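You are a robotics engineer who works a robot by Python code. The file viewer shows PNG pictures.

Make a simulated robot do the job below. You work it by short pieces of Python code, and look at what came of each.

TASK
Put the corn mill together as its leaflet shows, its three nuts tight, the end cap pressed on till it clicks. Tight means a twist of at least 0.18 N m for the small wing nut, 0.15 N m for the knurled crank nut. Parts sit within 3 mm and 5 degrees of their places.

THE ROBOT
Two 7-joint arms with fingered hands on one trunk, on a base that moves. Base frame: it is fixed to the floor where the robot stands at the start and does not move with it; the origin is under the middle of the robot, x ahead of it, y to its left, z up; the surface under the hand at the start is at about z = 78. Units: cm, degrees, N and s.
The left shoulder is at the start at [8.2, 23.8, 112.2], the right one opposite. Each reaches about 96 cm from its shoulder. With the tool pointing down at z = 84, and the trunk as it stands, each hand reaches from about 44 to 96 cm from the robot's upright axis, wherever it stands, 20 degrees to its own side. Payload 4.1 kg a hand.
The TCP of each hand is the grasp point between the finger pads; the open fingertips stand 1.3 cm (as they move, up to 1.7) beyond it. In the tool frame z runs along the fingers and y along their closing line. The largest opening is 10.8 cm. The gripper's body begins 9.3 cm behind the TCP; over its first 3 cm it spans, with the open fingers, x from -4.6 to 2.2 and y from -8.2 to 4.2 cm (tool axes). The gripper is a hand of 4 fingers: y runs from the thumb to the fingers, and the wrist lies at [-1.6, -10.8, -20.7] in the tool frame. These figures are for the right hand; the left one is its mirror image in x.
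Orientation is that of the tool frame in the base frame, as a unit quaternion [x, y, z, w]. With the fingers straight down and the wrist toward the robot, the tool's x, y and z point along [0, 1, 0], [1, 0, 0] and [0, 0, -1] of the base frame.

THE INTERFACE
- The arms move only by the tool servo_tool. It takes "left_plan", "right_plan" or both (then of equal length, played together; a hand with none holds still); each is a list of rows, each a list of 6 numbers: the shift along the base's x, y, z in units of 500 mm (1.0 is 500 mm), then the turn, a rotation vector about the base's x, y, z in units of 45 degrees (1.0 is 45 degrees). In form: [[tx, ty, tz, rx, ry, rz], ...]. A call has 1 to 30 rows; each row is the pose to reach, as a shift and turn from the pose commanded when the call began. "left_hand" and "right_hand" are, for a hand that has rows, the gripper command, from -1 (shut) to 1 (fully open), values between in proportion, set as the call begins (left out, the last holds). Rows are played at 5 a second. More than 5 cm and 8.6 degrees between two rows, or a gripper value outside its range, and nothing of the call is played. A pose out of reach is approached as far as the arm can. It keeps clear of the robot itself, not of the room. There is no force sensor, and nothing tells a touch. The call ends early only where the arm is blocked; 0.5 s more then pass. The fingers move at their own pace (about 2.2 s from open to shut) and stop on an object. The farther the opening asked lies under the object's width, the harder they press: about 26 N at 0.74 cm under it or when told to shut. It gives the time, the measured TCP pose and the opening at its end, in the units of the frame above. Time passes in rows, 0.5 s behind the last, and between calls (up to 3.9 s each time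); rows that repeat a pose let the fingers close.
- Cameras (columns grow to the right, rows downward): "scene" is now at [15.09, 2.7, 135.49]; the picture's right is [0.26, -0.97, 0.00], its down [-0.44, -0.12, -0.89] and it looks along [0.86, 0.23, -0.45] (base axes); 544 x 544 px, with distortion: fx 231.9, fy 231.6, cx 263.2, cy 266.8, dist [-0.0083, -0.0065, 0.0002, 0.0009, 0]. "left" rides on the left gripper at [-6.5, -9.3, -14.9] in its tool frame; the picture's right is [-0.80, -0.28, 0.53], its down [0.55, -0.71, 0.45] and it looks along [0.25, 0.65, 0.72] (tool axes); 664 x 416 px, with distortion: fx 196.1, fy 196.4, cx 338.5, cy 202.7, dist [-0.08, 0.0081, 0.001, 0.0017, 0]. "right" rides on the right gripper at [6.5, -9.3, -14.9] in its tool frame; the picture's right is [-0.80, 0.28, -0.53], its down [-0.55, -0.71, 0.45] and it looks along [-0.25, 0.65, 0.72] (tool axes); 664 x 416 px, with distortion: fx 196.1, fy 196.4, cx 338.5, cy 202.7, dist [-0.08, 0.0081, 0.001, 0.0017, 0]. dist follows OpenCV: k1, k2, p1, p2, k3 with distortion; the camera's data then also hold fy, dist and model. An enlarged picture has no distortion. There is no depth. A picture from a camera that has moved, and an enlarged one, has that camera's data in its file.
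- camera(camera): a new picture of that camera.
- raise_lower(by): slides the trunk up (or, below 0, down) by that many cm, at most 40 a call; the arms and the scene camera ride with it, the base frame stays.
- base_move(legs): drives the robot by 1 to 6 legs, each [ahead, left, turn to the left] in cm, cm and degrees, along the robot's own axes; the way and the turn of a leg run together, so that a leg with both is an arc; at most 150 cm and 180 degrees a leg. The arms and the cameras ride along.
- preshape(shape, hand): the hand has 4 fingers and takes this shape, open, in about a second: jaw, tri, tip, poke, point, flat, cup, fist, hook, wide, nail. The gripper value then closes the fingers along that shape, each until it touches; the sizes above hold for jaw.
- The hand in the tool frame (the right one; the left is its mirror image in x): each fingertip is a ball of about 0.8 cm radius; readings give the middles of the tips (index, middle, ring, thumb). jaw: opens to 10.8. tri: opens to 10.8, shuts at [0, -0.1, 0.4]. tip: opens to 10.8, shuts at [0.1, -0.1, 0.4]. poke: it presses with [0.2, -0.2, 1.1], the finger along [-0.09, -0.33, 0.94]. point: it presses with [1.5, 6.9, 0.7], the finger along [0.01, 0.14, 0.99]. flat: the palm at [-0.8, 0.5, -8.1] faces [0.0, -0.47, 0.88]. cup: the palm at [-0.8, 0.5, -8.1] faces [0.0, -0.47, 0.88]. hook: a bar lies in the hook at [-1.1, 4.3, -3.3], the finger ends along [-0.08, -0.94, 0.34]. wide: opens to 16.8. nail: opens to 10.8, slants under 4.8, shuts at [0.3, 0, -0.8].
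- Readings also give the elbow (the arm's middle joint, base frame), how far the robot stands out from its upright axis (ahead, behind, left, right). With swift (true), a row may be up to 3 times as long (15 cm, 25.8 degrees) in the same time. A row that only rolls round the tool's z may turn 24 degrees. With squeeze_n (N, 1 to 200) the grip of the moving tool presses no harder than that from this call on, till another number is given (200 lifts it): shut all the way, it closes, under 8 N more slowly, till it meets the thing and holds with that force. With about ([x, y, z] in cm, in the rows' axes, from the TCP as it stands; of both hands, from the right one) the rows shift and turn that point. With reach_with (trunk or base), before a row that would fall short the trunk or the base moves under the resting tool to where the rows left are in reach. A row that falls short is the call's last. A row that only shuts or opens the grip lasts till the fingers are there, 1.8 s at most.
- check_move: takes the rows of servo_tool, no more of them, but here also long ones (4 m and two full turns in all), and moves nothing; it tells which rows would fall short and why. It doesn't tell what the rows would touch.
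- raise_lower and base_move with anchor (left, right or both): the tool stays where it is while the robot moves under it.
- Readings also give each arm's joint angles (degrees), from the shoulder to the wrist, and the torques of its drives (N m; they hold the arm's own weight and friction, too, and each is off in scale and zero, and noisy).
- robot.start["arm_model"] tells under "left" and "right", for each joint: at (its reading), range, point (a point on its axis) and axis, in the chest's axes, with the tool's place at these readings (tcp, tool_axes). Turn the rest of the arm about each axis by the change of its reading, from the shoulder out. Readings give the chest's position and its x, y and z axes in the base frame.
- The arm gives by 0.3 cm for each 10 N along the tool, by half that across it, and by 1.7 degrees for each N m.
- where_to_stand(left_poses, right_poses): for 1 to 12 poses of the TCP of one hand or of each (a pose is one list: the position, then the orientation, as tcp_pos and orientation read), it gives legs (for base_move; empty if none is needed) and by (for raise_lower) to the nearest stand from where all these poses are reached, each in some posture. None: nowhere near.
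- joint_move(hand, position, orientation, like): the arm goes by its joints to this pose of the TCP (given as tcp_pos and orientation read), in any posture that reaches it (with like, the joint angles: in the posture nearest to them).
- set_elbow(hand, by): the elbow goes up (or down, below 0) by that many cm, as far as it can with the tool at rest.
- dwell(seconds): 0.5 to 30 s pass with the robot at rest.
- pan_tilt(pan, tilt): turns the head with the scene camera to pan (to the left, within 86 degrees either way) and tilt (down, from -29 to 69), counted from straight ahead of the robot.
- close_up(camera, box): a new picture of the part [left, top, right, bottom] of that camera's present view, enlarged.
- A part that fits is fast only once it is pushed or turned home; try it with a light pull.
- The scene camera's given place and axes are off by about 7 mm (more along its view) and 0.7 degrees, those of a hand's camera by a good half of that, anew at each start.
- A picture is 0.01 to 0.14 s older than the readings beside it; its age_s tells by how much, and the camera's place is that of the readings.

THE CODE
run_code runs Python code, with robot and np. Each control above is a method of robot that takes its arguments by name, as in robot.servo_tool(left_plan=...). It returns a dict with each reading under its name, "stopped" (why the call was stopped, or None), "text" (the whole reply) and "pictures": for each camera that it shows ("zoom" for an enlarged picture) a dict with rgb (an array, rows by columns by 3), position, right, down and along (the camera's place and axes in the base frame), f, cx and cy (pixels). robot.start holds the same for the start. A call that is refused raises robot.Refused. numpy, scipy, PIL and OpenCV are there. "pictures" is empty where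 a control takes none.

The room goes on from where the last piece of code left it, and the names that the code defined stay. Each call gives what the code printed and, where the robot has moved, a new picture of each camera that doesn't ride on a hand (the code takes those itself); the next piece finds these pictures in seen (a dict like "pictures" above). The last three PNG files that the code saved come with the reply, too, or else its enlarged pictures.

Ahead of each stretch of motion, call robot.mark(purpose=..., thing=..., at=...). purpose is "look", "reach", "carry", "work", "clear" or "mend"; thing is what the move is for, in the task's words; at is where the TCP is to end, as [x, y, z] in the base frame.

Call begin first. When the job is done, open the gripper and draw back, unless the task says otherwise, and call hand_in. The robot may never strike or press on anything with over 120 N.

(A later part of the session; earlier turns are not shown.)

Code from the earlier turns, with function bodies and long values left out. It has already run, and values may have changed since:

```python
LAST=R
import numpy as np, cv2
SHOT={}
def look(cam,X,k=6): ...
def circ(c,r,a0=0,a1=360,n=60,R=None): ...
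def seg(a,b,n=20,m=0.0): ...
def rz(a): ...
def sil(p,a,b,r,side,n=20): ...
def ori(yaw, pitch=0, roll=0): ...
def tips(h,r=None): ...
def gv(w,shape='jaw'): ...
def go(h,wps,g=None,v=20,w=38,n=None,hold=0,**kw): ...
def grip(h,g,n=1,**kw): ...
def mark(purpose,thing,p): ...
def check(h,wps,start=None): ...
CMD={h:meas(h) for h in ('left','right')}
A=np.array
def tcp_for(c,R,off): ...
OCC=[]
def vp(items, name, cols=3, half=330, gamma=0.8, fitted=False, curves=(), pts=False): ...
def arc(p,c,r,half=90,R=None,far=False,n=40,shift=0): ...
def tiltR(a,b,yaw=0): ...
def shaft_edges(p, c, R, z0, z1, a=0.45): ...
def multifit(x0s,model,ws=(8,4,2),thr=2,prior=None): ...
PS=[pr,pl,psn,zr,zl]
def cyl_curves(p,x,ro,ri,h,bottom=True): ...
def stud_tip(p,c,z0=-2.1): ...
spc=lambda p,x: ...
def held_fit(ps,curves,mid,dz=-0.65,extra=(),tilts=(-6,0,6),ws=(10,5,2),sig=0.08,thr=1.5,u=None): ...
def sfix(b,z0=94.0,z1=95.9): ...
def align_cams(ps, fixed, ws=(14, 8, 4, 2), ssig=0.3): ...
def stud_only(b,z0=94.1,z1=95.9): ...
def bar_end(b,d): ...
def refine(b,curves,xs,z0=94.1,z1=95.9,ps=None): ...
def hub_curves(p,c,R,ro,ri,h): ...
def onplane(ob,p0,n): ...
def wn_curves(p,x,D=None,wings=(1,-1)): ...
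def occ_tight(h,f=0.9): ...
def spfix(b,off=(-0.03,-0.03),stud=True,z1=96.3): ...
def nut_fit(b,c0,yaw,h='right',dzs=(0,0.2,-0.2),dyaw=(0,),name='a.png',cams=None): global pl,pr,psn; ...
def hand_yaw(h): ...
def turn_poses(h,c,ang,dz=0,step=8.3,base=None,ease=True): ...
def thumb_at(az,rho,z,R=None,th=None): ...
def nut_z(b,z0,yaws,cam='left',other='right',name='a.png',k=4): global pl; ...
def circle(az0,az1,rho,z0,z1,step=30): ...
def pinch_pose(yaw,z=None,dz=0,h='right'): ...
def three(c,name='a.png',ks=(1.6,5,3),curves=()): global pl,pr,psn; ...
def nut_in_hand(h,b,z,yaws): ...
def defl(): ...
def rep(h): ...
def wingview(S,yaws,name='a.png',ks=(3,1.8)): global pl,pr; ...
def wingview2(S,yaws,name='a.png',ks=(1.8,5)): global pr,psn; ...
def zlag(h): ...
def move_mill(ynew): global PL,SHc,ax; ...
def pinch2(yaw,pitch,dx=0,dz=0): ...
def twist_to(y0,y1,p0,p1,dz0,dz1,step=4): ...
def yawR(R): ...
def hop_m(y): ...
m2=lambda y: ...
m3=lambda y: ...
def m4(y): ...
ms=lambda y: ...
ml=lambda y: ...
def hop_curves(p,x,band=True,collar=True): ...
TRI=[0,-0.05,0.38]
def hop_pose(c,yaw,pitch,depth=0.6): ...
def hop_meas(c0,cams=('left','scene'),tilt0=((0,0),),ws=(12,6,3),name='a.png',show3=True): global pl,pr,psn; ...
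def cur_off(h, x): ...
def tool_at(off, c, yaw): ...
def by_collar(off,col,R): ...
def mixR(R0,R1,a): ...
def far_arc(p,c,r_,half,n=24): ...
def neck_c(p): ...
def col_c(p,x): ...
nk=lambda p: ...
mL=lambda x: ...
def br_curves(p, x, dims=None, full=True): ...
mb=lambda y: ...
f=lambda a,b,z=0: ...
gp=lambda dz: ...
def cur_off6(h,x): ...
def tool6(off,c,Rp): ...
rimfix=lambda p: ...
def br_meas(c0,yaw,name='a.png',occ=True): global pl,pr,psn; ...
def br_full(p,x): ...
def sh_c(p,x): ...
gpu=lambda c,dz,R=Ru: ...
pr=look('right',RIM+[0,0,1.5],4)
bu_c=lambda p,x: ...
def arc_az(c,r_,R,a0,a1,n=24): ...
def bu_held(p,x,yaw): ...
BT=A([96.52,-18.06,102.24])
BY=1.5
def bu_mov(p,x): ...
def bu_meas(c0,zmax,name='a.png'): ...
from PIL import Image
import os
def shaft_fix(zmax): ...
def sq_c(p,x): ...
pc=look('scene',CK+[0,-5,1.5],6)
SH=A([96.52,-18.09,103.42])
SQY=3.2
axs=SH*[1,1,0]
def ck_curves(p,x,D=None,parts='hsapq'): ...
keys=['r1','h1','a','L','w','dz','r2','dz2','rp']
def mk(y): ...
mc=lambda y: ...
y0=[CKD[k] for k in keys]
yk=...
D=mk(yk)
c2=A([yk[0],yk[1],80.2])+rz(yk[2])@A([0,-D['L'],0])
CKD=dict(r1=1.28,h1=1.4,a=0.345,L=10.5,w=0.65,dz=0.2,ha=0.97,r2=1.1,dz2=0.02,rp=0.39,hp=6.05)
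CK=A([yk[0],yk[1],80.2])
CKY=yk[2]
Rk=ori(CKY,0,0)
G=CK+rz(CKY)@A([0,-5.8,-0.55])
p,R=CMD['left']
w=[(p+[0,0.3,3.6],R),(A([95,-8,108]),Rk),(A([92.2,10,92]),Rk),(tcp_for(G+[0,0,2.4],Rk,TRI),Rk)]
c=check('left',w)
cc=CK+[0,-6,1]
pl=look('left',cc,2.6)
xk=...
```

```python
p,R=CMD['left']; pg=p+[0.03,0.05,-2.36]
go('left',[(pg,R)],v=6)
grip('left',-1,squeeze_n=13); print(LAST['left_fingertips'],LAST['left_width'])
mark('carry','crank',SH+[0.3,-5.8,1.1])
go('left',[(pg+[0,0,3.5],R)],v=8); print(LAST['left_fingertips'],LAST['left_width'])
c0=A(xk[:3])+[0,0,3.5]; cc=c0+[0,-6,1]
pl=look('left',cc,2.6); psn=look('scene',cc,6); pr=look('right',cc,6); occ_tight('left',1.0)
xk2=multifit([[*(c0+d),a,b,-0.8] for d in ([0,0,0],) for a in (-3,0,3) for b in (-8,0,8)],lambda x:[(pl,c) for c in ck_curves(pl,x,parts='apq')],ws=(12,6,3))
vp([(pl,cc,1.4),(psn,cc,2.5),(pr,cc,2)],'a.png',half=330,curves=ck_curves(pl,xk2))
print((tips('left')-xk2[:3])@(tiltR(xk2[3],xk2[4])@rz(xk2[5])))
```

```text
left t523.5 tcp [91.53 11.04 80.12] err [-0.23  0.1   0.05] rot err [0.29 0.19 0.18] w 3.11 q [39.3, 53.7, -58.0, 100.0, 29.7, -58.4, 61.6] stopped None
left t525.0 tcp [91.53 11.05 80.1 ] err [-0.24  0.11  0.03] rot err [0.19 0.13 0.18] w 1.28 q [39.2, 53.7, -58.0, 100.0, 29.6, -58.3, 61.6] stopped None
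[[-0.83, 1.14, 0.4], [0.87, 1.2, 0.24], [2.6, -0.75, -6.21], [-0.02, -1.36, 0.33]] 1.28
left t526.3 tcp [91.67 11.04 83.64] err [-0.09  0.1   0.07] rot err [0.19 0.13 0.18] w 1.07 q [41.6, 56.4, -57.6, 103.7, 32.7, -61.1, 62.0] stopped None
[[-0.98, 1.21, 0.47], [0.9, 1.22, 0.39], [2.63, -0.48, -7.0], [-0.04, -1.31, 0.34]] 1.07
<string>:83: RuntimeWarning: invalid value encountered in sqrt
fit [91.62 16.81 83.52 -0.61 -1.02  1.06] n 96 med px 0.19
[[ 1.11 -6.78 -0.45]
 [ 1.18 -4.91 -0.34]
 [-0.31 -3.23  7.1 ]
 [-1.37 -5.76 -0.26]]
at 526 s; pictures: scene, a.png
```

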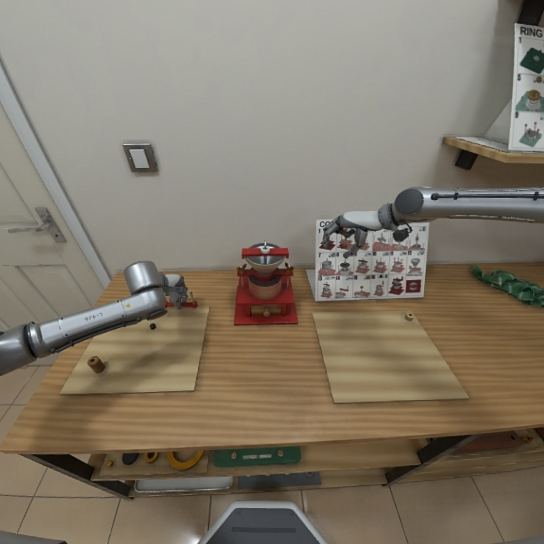

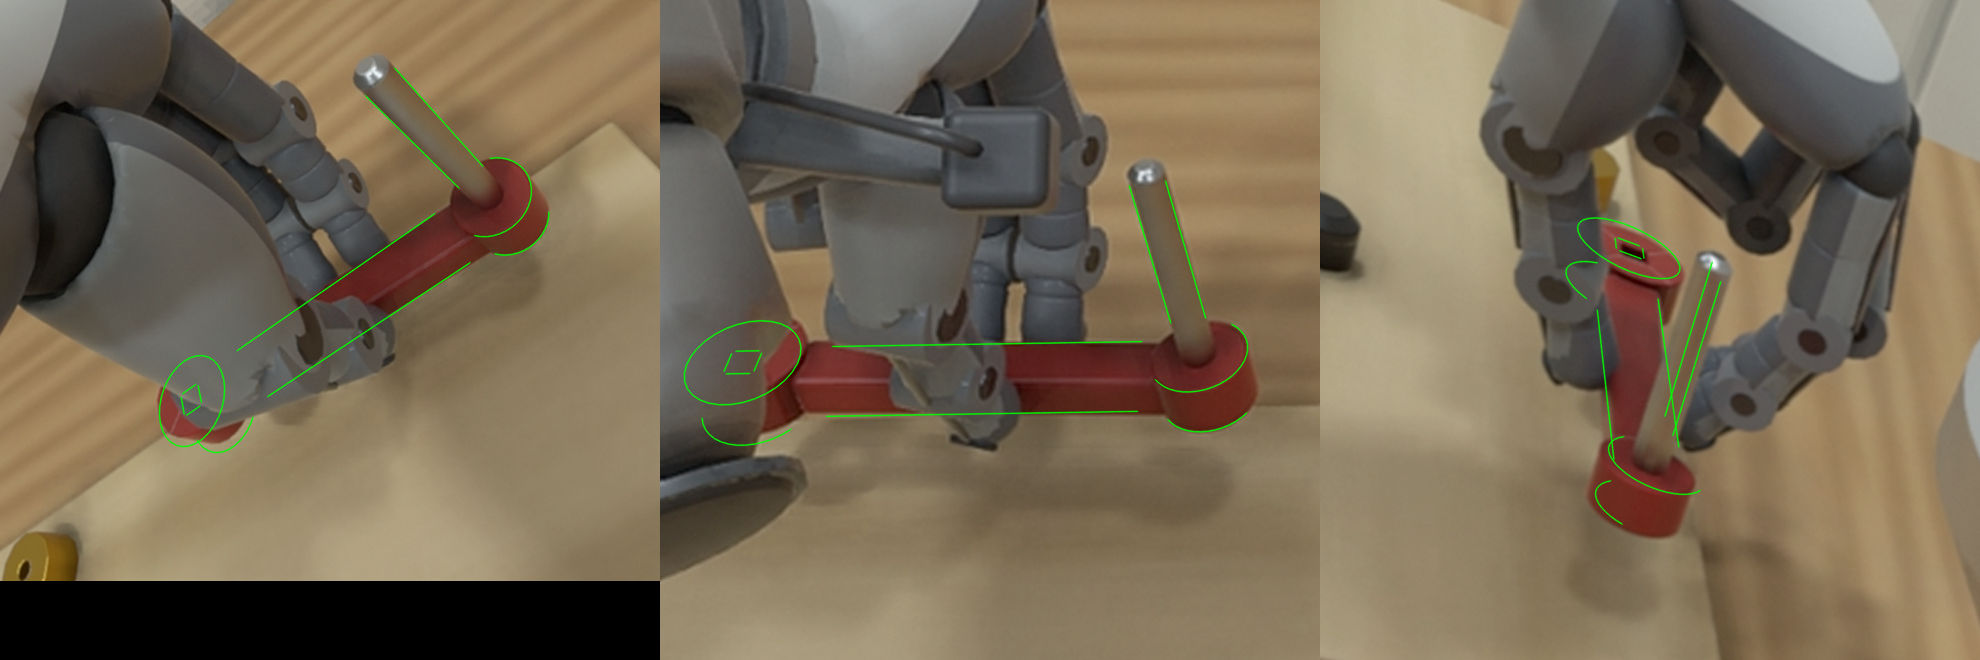

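```python
xk2[5]=0.5
OK_=cur_off6('left',xk2)
w=[tool6(OK_,[91.8,14,97],rz(1)),tool6(OK_,[93,2,108.5],rz(2.5)),tool6(OK_,axs+[-0.5,4,109.6],rz(SQY)),tool6(OK_,axs+[0,0,108.2],rz(SQY))]
c=check('left',w); print(c['text'][:60])
go('left',w,v=18); print(LAST['left_fingertips'],LAST['left_width'])
three(axs+[0,-2,106.5],'a.png',ks=(1.5,2.6,0.9))
three(axs+[0,0,106.2],'b.png',ks=(3,5,1.5))
```

```text
4 rows: every row is in reach
left fingertips at the last pose, as now bent (base frame): [[100.3, 13.0, 107.7], [99.6, 14.8, 107.8], [97.5, 15.7, 115.3], [97.6, 12.9, 107.9]]
every row is in reach
left fingertips at the last pose, as n
left t530.0 tcp [ 96.84 -24.08 108.18] err [-0.1  -0.13 -0.01] rot err [ 0.33  0.28 -0.2 ] w 1.05 q [83.6, 21.6, -61.8, 83.9, 48.6, -91.9, 74.5] stopped None
[[-0.91, 1.35, 0.39], [0.9, 1.22, 0.39], [2.63, -0.48, -7.0], [-0.04, -1.31, 0.34]] 1.05
at 530 s; pictures: scene, a.png, b.png
```

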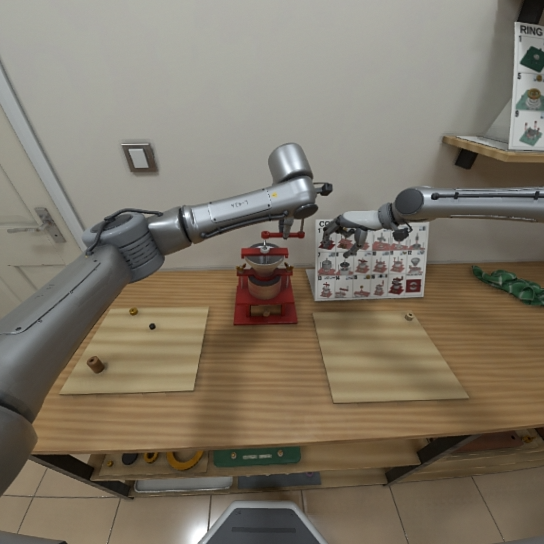

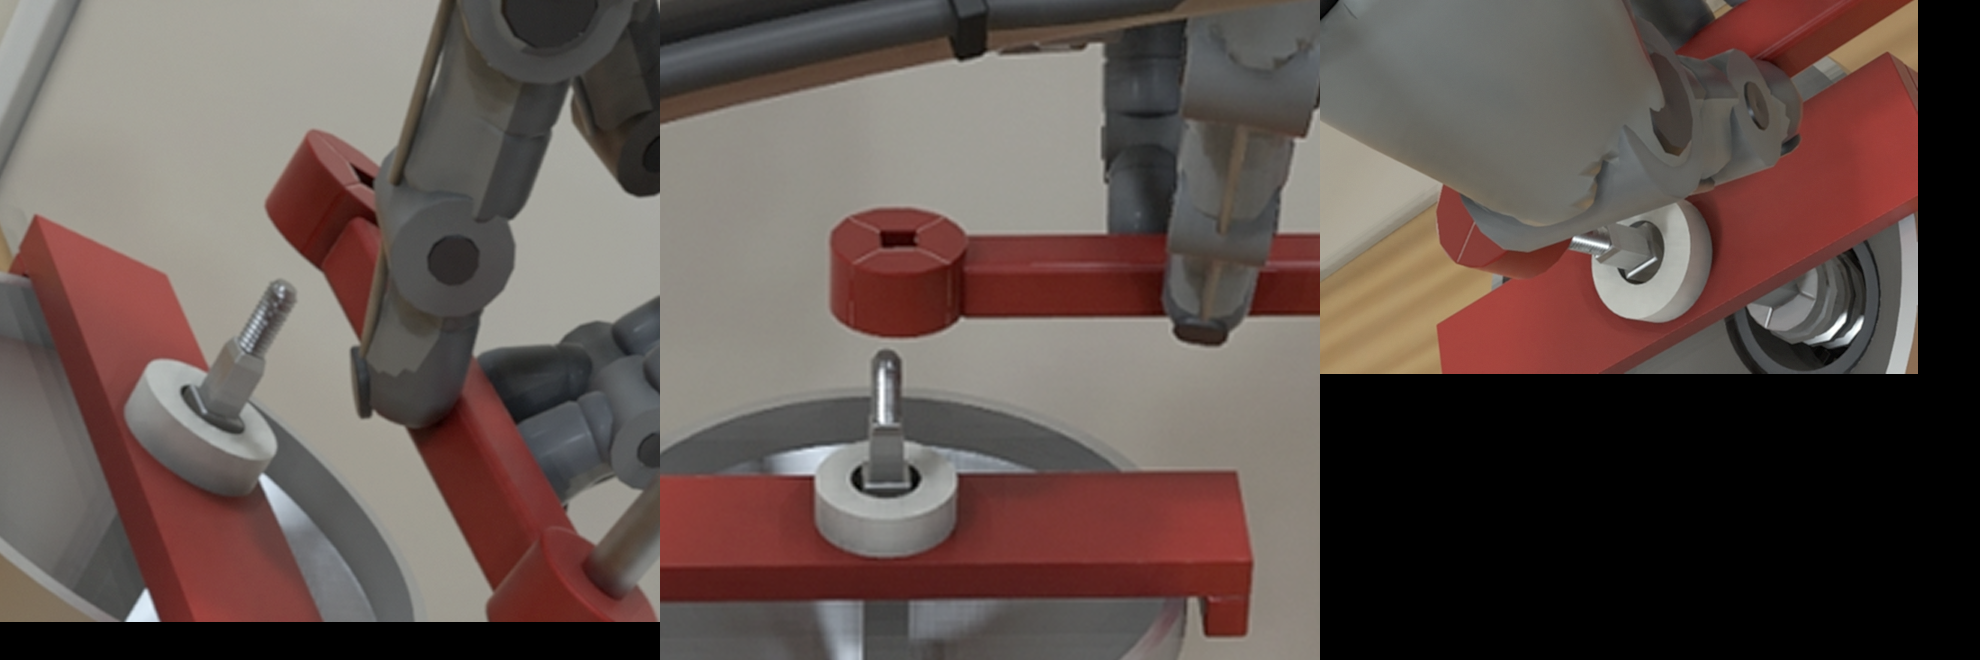

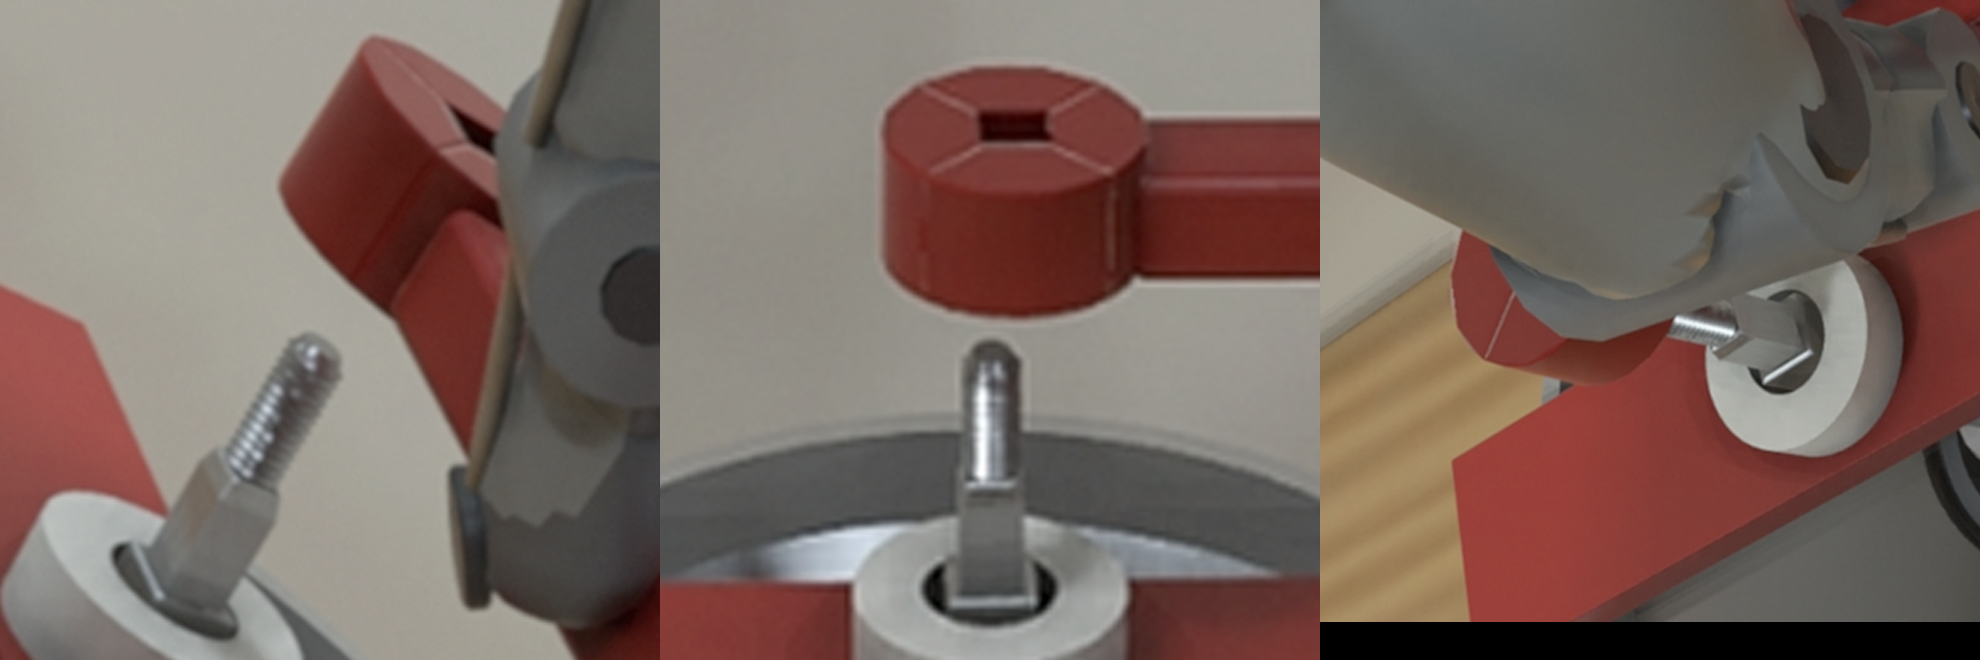

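```python
def top_fix(zs=2.5):
    def f(p):
        out=[]
        if p.cam=='left': out+=[arc_az(BT+[0,0,1.0],1.4,np.eye(3),-220,-50,24),arc_az(BT,1.4,np.eye(3),-170,-70,16)]+shaft_edges(p,SH,rz(SQY),0.15,1.0,a=0.32)[:1]+[seg(SH+rz(SQY)@A([-0.45,-0.35,0]),SH+rz(SQY)@A([-0.45,0.35,0]),8)]
        else: out+=[arc(p,BT+[0,0,1.0],1.4,100,np.eye(3),n=24),arc(p,BT,1.4,75,np.eye(3),n=20)]+shaft_edges(p,SH,rz(SQY),0.15,1.1,a=0.32)+[sil(p,SH+[0,0,1.45],SH+[0,0,zs],0.3,s) for s in (1,-1)]
        return out
    return f
def ck_hub(p,x):
    D=CKD; c=A(x[:3]); R=tiltR(x[3],x[4])@rz(x[5]); z=R[:,2]; f=lambda a,b,z=0:c+R@A([a,b,z])
    if p.cam=='scene': return ck_curves(p,x,parts='s')+[circ(c,1.28,R=R,n=32),arc_az(c-z*1.4,1.28,R,100,235,20),sil(p,c-z*1.3,c-z*0.1,1.28,1),seg(f(0.65,-1.8,-0.22),f(0.65,-3.5,-0.22),10),seg(f(-0.65,-1.8,-1.17),f(-0.65,-4.5,-1.17),10)]
    if p.cam=='right': return [arc_az(c,1.28,R,60,235,24),arc_az(c-z*1.4,1.28,R,160,235,12),max([sil(p,c-z*1.3,c-z*0.1,1.28,s) for s in (1,-1)],key=lambda q:-(q[0]-c)@A([1,-0.6,0])),seg(f(-0.65,-1.6,-1.17),f(-0.65,-3.3,-1.17),10)]
    return [arc_az(c,1.28,R,70,190,20),arc_az(c-z*1.4,1.28,R,170,235,12)]
def ck_far(p,x):
    D=CKD; c=A(x[:3]); R=tiltR(x[3],x[4])@rz(x[5]); z=R[:,2]; f=lambda a,b,z=0:c+R@A([a,b,z]); c2=f(0,-10.5,-0.02)
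    out=[seg(f(0.65,-7.8,-0.22),f(0.65,-9.2,-0.22),8),seg(f(-0.65,-7.5,-1.17),f(-0.65,-9.2,-1.17),8),arc_az(c2,1.1,R,150,330,20),arc_az(f(0,-10.5,-1.4),1.1,R,160,250,12)]
    hp=3.0 if p.cam=='scene' else 5.5
    return out+[sil(p,c2+z*1.0,c2+z*hp,0.39,s) for s in (1,-1)]
def ck_meas(c0,x0=None,zs=2.5,name='a.png'):
    global PS,PF
    cc=(A(c0)+SH)/2+[0,0,-0.3]; cf=A(c0)+[0.5,-9.5,1.5]
    PS=[look('right',cc,5),look('scene',cc,6),look('left',cc,5)]; PF=[look('right',cf,3),look('scene',cf,6),look('left',cf,3)]
    OCC.clear()
    for p in PS: SHOT.pop(p.shot,None)
    align_cams(PS,top_fix(zs),ws=(12,6,3))
    for p,q in zip(PS,PF): SHOT[q.shot]=SHOT[p.shot]
    m=lambda x:[(p,c) for p in PS for c in ck_hub(p,x)]+[(p,c) for p in PF for c in ck_far(p,x)]
    x=multifit([[*(A(c0)+d),a,0,SQY] for d in ([0,0,0],[0,-0.2,0.15],[0,-0.2,0.35]) for a in (0,1.5)] if x0 is None else x0,m,ws=(14,7,3),thr=1.5)
    ims=[]
    for p,k in zip(PS,(2.2,3.6,1.5)):
        vp([(p,cc,k)],'t.png',cols=1,half=300,curves=top_fix(zs)(p)+ck_hub(p,x)); ims.append(np.array(Image.open('t.png')))
    im2=[]
    for p,k in zip(PF,(1.5,3,1.5)):
        vp([(p,cf,k)],'t.png',cols=1,half=300,curves=ck_far(p,x)); im2.append(np.array(Image.open('t.png')))
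    Image.fromarray(np.vstack([np.hstack(ims),np.hstack(im2)])).save(name); os.remove('t.png')
    R=tiltR(x[3],x[4]); print('hub bottom rel shoulder',x[:3]-1.4*R[:,2]-SH,'tilt,yaw',x[3:]); return x
xk3=ck_meas(axs+[0,0,108.2])
```

```text
fit [-0.27 -0.48  0.27] n 147 med px 0.42
fit [-0.02  0.01  0.06] n 125 med px 0.38
fit [ 0.05 -0.08  0.02] n 78 med px 0.47
fit [ 96.73 -18.3  108.42   1.01   2.03   2.92] n 402 med px 0.33
hub bottom rel shoulder [ 0.16 -0.19  3.61] tilt,yaw [1.01 2.03 2.92]
at 530 s; pictures: a.png
```

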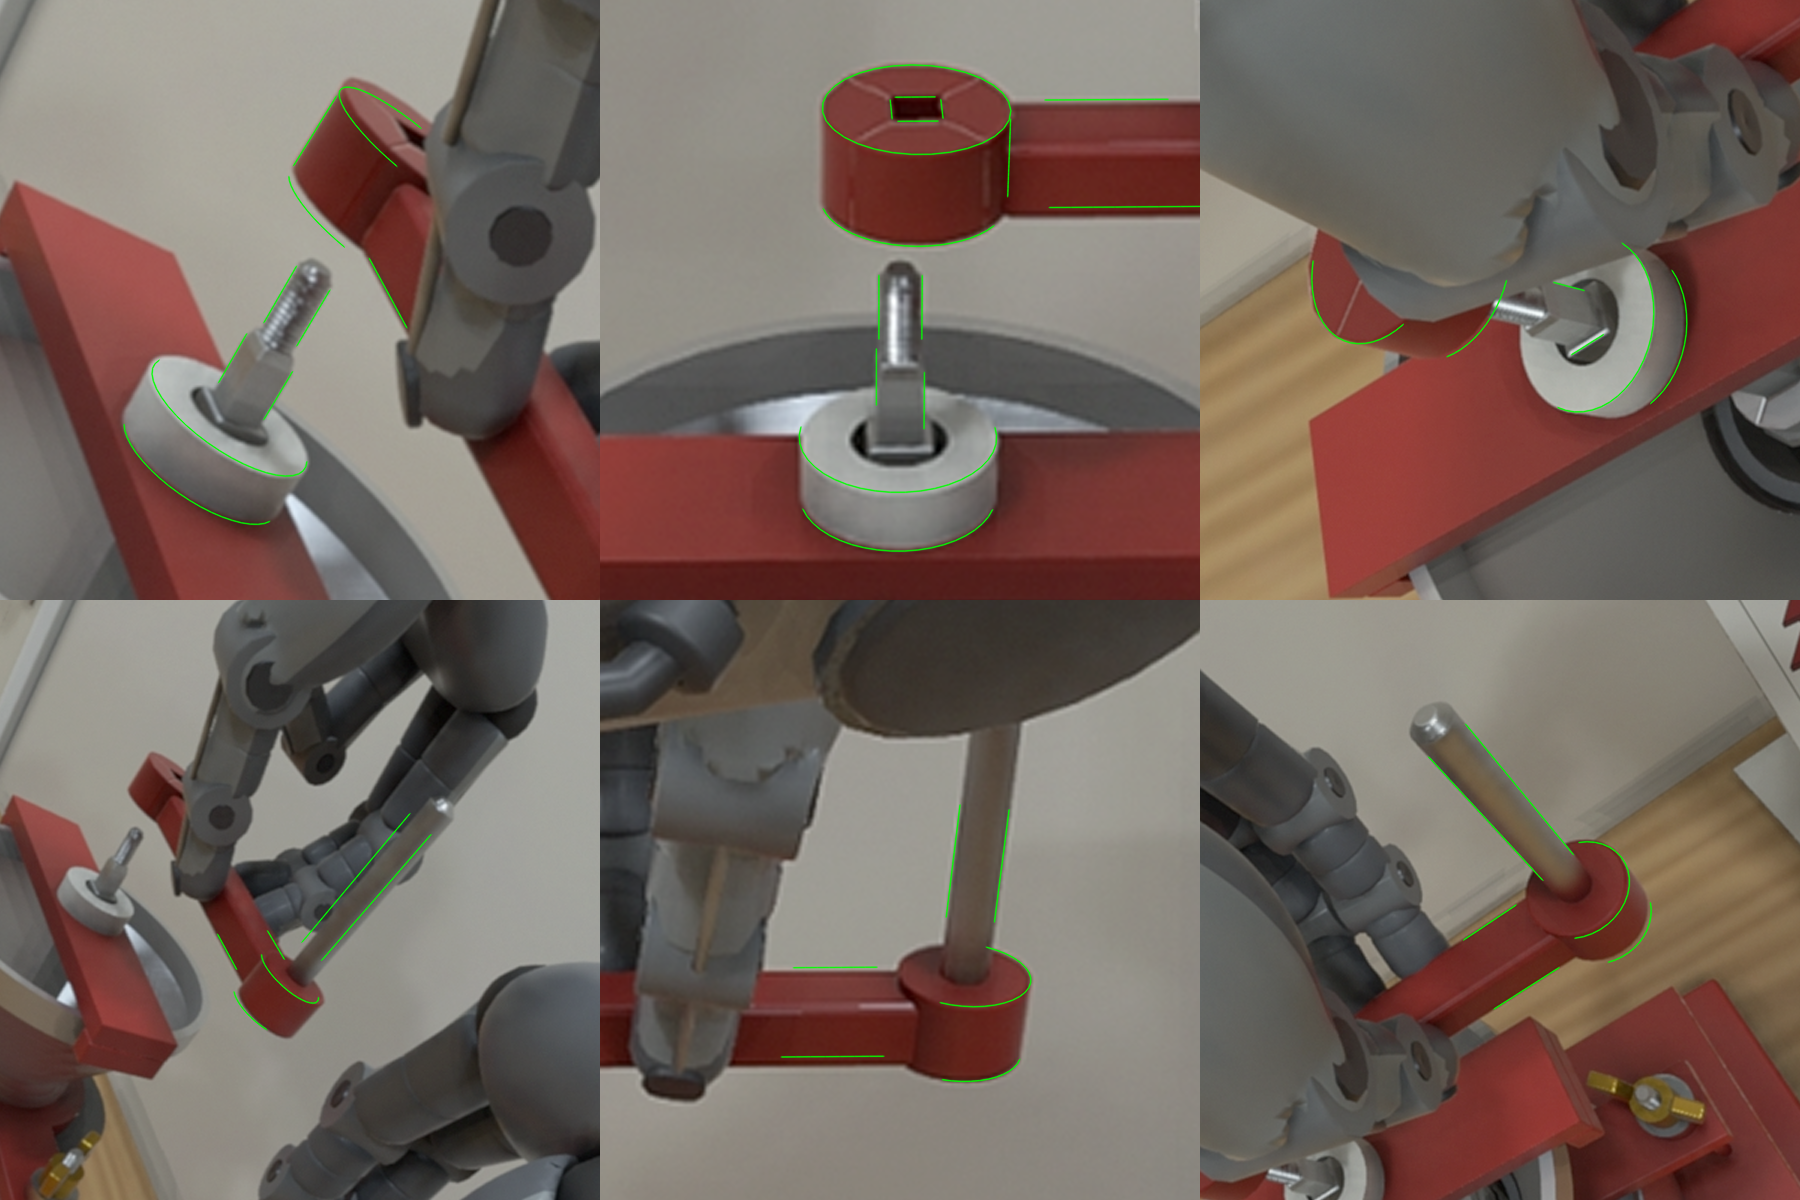

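```python
def align2(ps,fixed,ws=(12,6,3),ssig=0.3,los=0.02,X=None):
    for p in ps:
        k=p.shot; SHOT.pop(k,None); o,_=p.pose(); u=(X-o)/np.linalg.norm(X-o)
        def model(y):
            SHOT[k]=np.r_[y,0,0,0]; return [(p,c) for c in fixed(p)]
        y=multifit([A(d,float) for d in ([0,0,0],[0.15,0,0],[-0.15,0,0],[0,0.15,0],[0,-0.15,0])],model,ws=ws,prior=lambda y:np.r_[y/ssig*2,(y@u)/los*2]); model(y)
ARMB=-1.3
def ck_hub(p,x):
    D=CKD; c=A(x[:3]); R=tiltR(x[3],x[4])@rz(x[5]); z=R[:,2]; f=lambda a,b,z=0:c+R@A([a,b,z])
    if p.cam=='scene': return ck_curves(p,x,parts='s')+[circ(c,1.27,R=R,n=32),arc_az(c-z*1.38,1.27,R,100,235,20),seg(f(0.62,-1.8,-0.22),f(0.62,-3.5,-0.22),10),seg(f(-0.62,-1.8,ARMB),f(-0.62,-4.5,ARMB),10)]
    if p.cam=='right': return [arc_az(c,1.27,R,60,235,24),arc_az(c-z*1.38,1.27,R,160,235,12),max([sil(p,c-z*1.3,c-z*0.1,1.27,s) for s in (1,-1)],key=lambda q:-(q[0]-c)@A([1,-0.6,0])),seg(f(-0.62,-1.6,ARMB),f(-0.62,-3.3,ARMB),10)]
    return [arc_az(c,1.27,R,70,190,20),arc_az(c-z*1.38,1.27,R,170,235,12)]
def ck_far(p,x):
    D=CKD; c=A(x[:3]); R=tiltR(x[3],x[4])@rz(x[5]); z=R[:,2]; f=lambda a,b,z=0:c+R@A([a,b,z]); c2=f(0,-10.5,-0.02)
    out=[seg(f(0.62,-7.8,-0.22),f(0.62,-9.2,-0.22),8),seg(f(-0.62,-7.5,ARMB),f(-0.62,-9.2,ARMB),8),arc_az(c2,1.09,R,150,330,20),arc_az(f(0,-10.5,-1.38),1.09,R,160,250,12)]
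    hp=3.0 if p.cam=='scene' else 5.5
    return out+[sil(p,c2+z*1.0,c2+z*hp,0.39,s) for s in (1,-1)]
def ck_meas(c0,x0=None,zs=2.5,name='a.png',fix=None):
    global PS,PF
    fix=fix or top_fix(zs)
    cc=(A(c0)+SH)/2+[0,0,-0.3]; cf=A(c0)+[0.5,-9.5,1.5]
    PS=[look('right',cc,5),look('scene',cc,6),look('left',cc,5)]; PF=[look('right',cf,3),look('scene',cf,6),look('left',cf,3)]
    OCC.clear()
    align2(PS,fix,X=SH)
    for p,q in zip(PS,PF): SHOT[q.shot]=SHOT[p.shot]
    m=lambda x:[(p,c) for p in PS for c in ck_hub(p,x)]+[(p,c) for p in PF for c in ck_far(p,x)]
    x=multifit([[*(A(c0)+d),a,0,SQY] for d in ([0,0,0],[0,-0.2,0.15],[0,-0.2,0.35]) for a in (0,1.5)] if x0 is None else x0,m,ws=(14,7,3),thr=1.5)
    ims=[]
    for p,k in zip(PS,(2.2,3.6,1.5)):
        vp([(p,cc,k)],'t.png',cols=1,half=300,curves=fix(p)+ck_hub(p,x)); ims.append(np.array(Image.open('t.png')))
    im2=[]
    for p,k in zip(PF,(1.5,3,1.5)):
        vp([(p,cf,k)],'t.png',cols=1,half=300,curves=ck_far(p,x)); im2.append(np.array(Image.open('t.png')))
    Image.fromarray(np.vstack([np.hstack(ims),np.hstack(im2)])).save(name); os.remove('t.png')
    R=tiltR(x[3],x[4]); print('hub bottom rel shoulder',x[:3]-1.38*R[:,2]-SH,'tilt,yaw',x[3:]); return x
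xk3=ck_meas(axs+[0,0,108.2],x0=[xk3,xk3+[0,0,0.1,0,0,0],xk3+[0.1,0,0.1,0,0,0]])
```

```text
fit [-0.01  0.01  0.01] n 148 med px 0.62
fit [0.03 0.02 0.04] n 125 med px 0.46
fit [ 0.06 -0.06 -0.01] n 80 med px 0.50
fit [ 96.75 -18.28 108.43   1.34   1.46   3.13] n 452 med px 0.40
hub bottom rel shoulder [ 0.19 -0.16  3.63] tilt,yaw [1.34 1.46 3.13]
at 530 s; pictures: a.png
```

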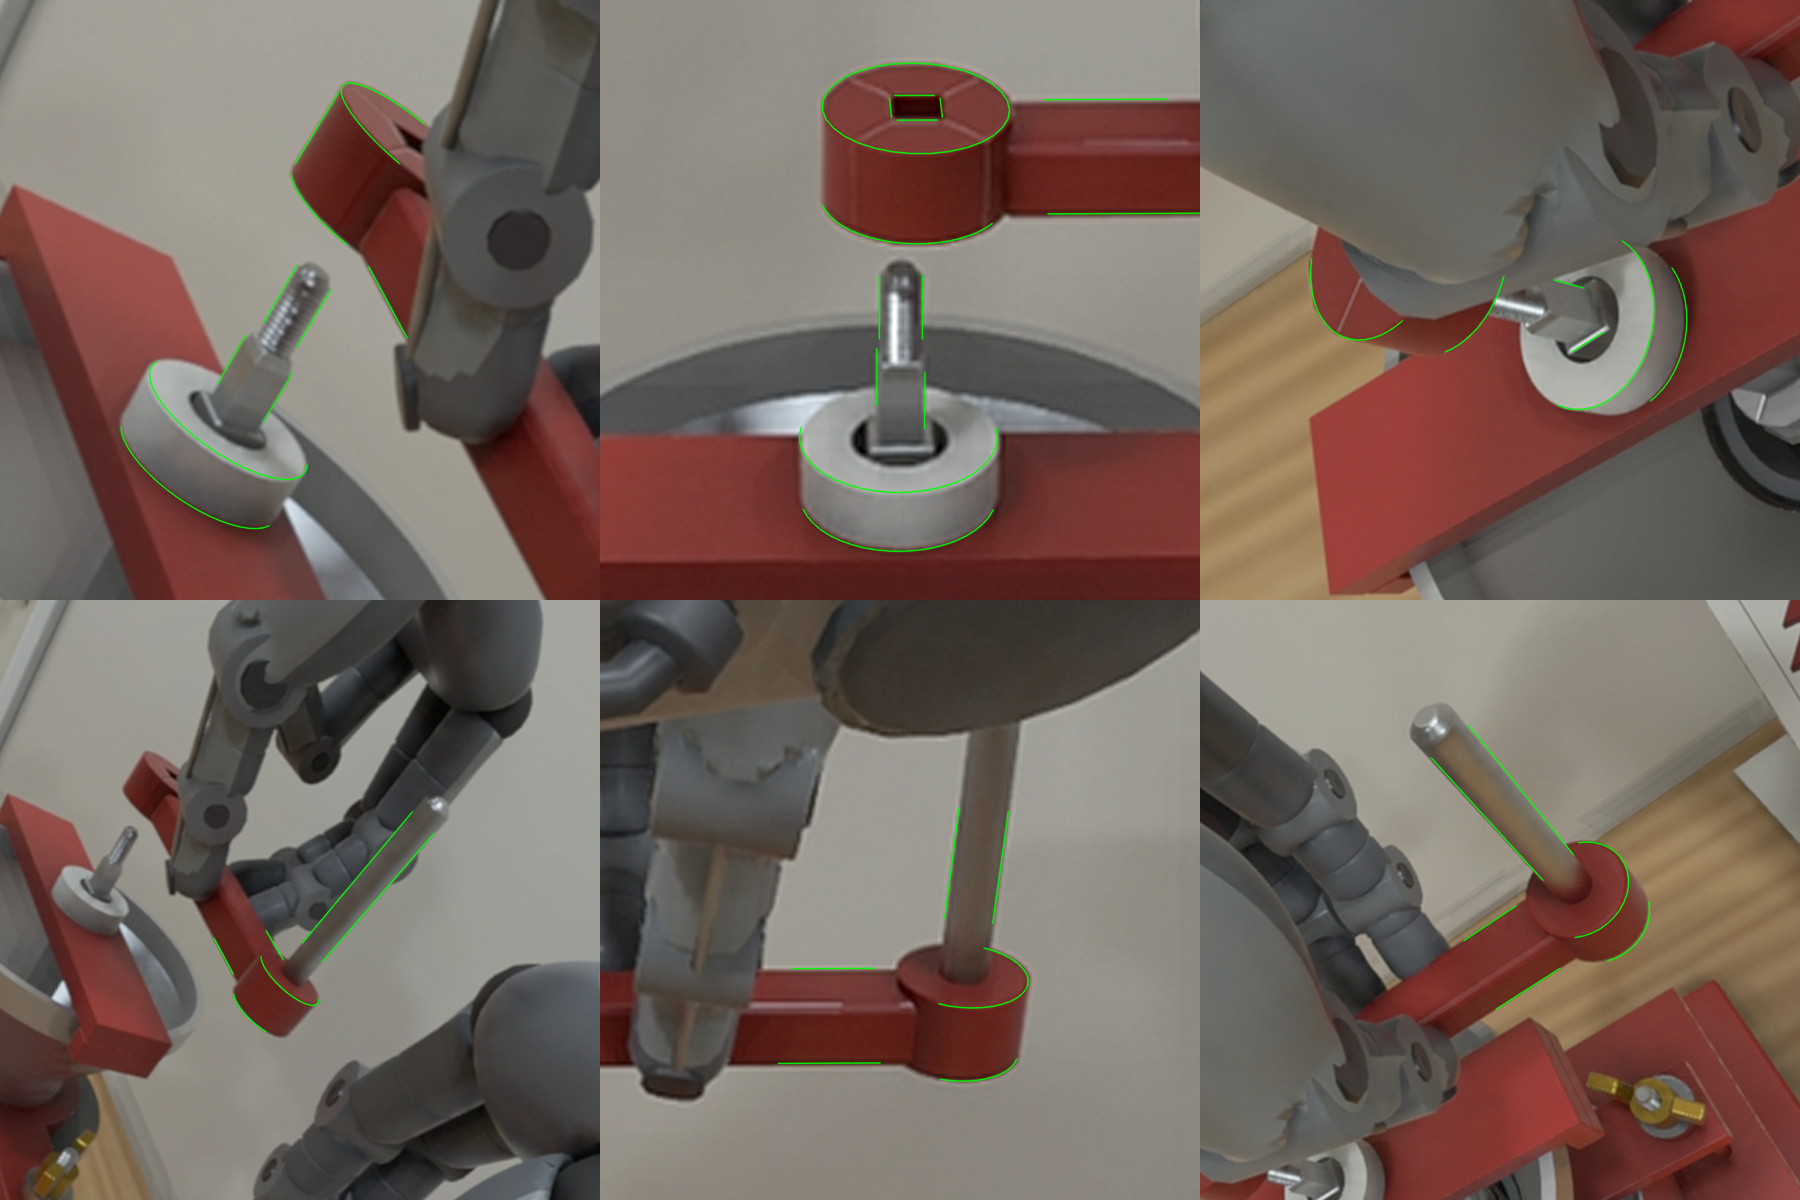

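```python
OK_=cur_off6('left',xk3)
go('left',[tool6(OK_,axs+[0,0,107.7],rz(SQY))],v=2)
xk4=ck_meas(axs+[0,0,107.7],x0=[[*(axs+[0,0,107.7]+A(d)),0,0,SQY] for d in ([0,0,0],[0.08,0,0],[-0.08,0,0],[0,0.08,0],[0,-0.08,0])],zs=2.2)
```

```text
left t531.9 tcp [ 96.63 -23.64 107.55] err [-0.09  0.11 -0.04] rot err [ 0.25 -0.24  0.06] w 1.14 q [81.7, 22.8, -62.0, 87.1, 46.1, -91.1, 76.7] stopped None
fit [-0.01  0.01  0.01] n 148 med px 0.79
fit [0.02 0.02 0.03] n 142 med px 0.51
fit [-0.    0.06  0.04] n 47 med px 0.63
fit [ 96.54 -17.91 107.53  -0.88  -0.51   2.56] n 451 med px 0.34
hub bottom rel shoulder [0.04 0.16 2.72] tilt,yaw [-0.88 -0.51  2.56]
at 532 s; pictures: scene, a.png
```

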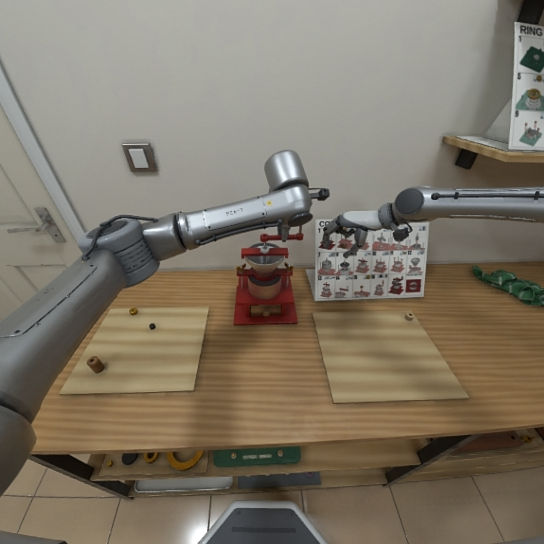

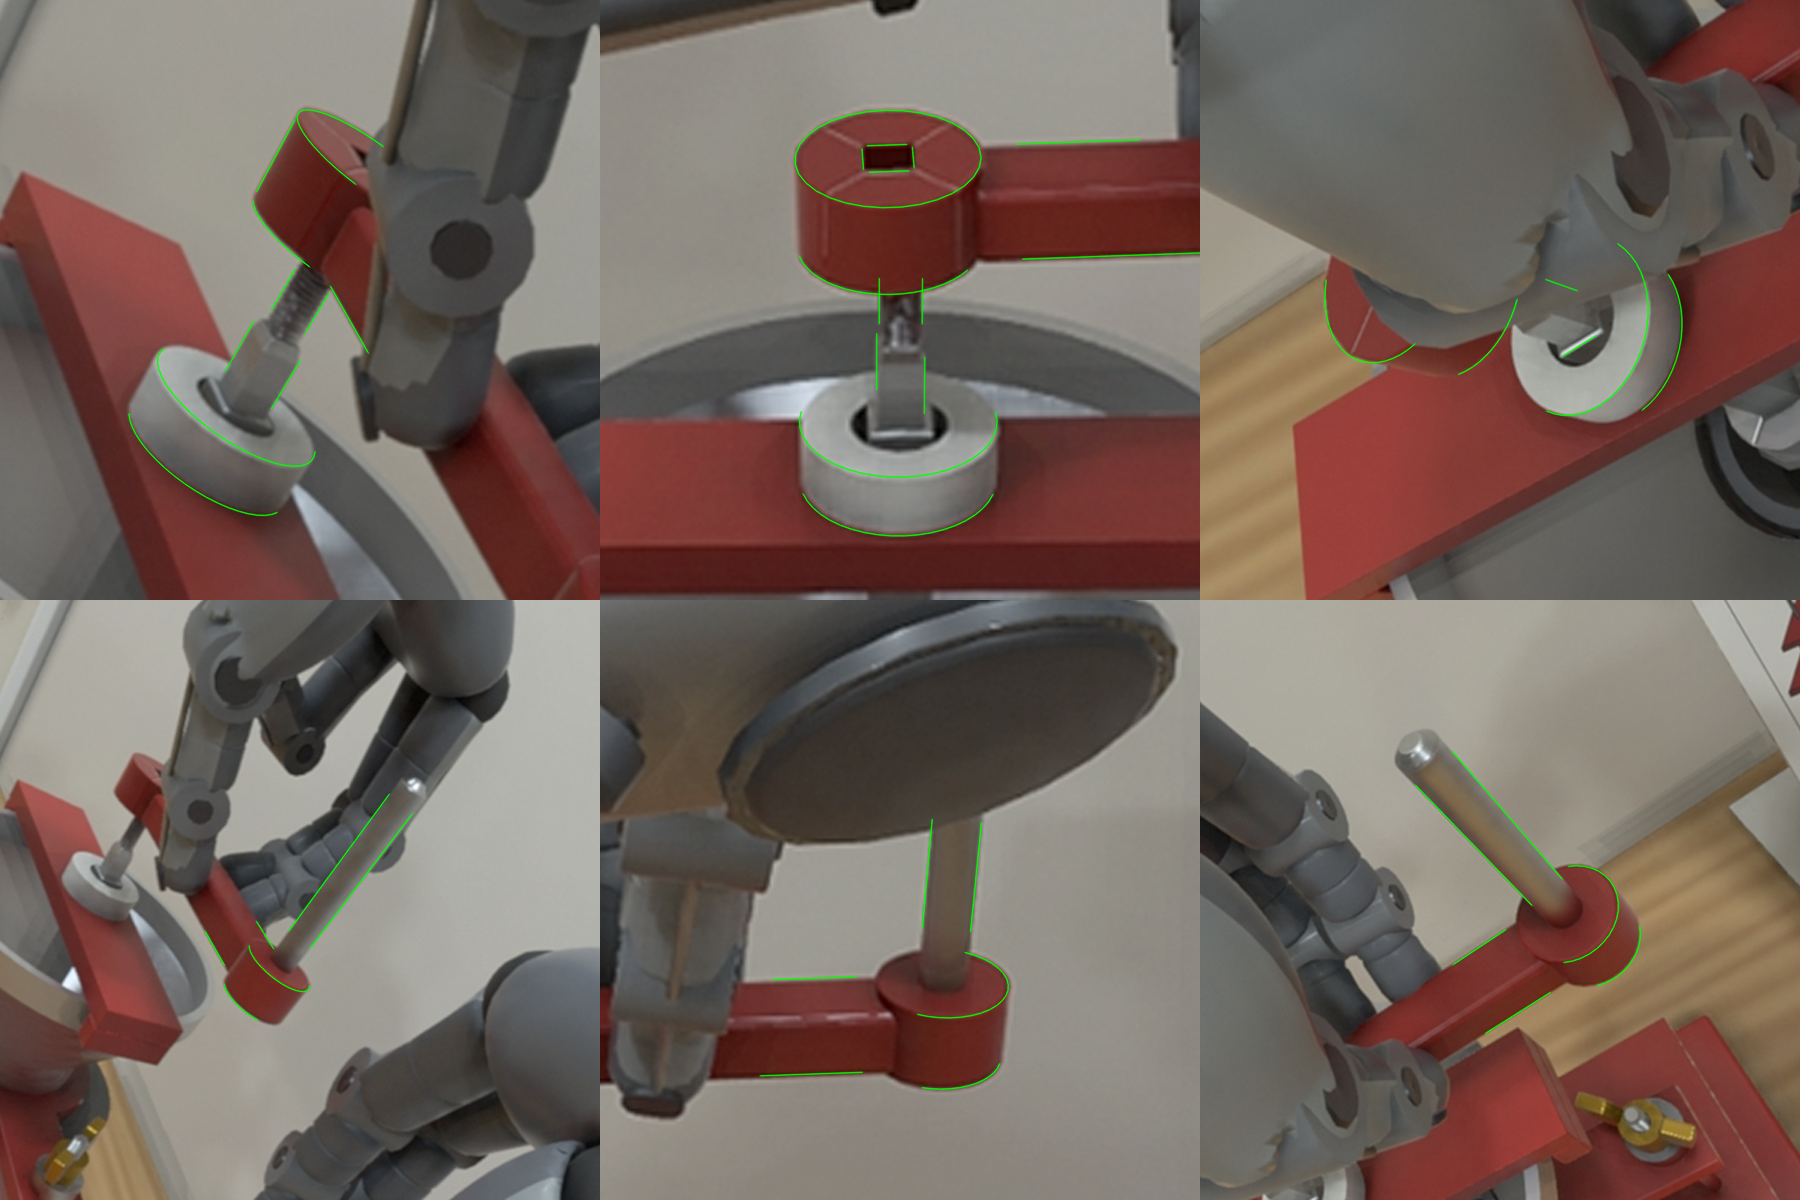

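```python
xk4[3]*=0.7; xk4[4]*=0.7
OK_=cur_off6('left',xk4)
go('left',[tool6(OK_,axs+[0,0.01,107.56],rz(SQY)),tool6(OK_,axs+[0,0.01,107.5],rz(SQY)),tool6(OK_,axs+[0,0.01,106.85],rz(SQY))],v=1.0)
def top_fix2(p):
    if p.cam=='left': return [arc_az(BT+[0,0,1.0],1.4,np.eye(3),-190,-80,20),arc_az(BT,1.4,np.eye(3),-170,-85,16),seg(BT+rz(BY)@A([-1.585,-2.5,0]),BT+rz(BY)@A([-1.585,3.5,0]),20)]
    return [arc(p,BT+[0,0,1.0],1.4,85,np.eye(3),n=24),arc(p,BT,1.4,75,np.eye(3),n=20)]+shaft_edges(p,SH,rz(SQY),0.1,0.8,a=0.32)
xk5=ck_meas(axs+[0,0,106.85],x0=[[*(axs+[0,0,106.85]+A(d)),a,0,SQY] for d,a in (([0,0,0],0),([0.08,0,0],0),([-0.08,0,0],0),([0,0,0.3],3),([0,0,0.55],6))],fix=top_fix2)
```

```text
left t533.6 tcp [ 96.71 -23.8  106.8 ] err [-0.06  0.12 -0.05] rot err [ 0.23 -0.04 -0.01] w 1.02 q [81.7, 21.9, -62.4, 85.9, 46.0, -91.4, 76.8] stopped None
fit [-0.02  0.02  0.03] n 108 med px 0.33
fit [0.03 0.07 0.05] n 103 med px 0.77
fit [0.05 0.   0.03] n 56 med px 0.61
fit [ 96.52 -18.14 106.91   0.09  -0.24   3.42] n 447 med px 0.44
hub bottom rel shoulder [ 0.01 -0.05  2.11] tilt,yaw [ 0.09 -0.24  3.42]
at 534 s; pictures: scene, a.png
```

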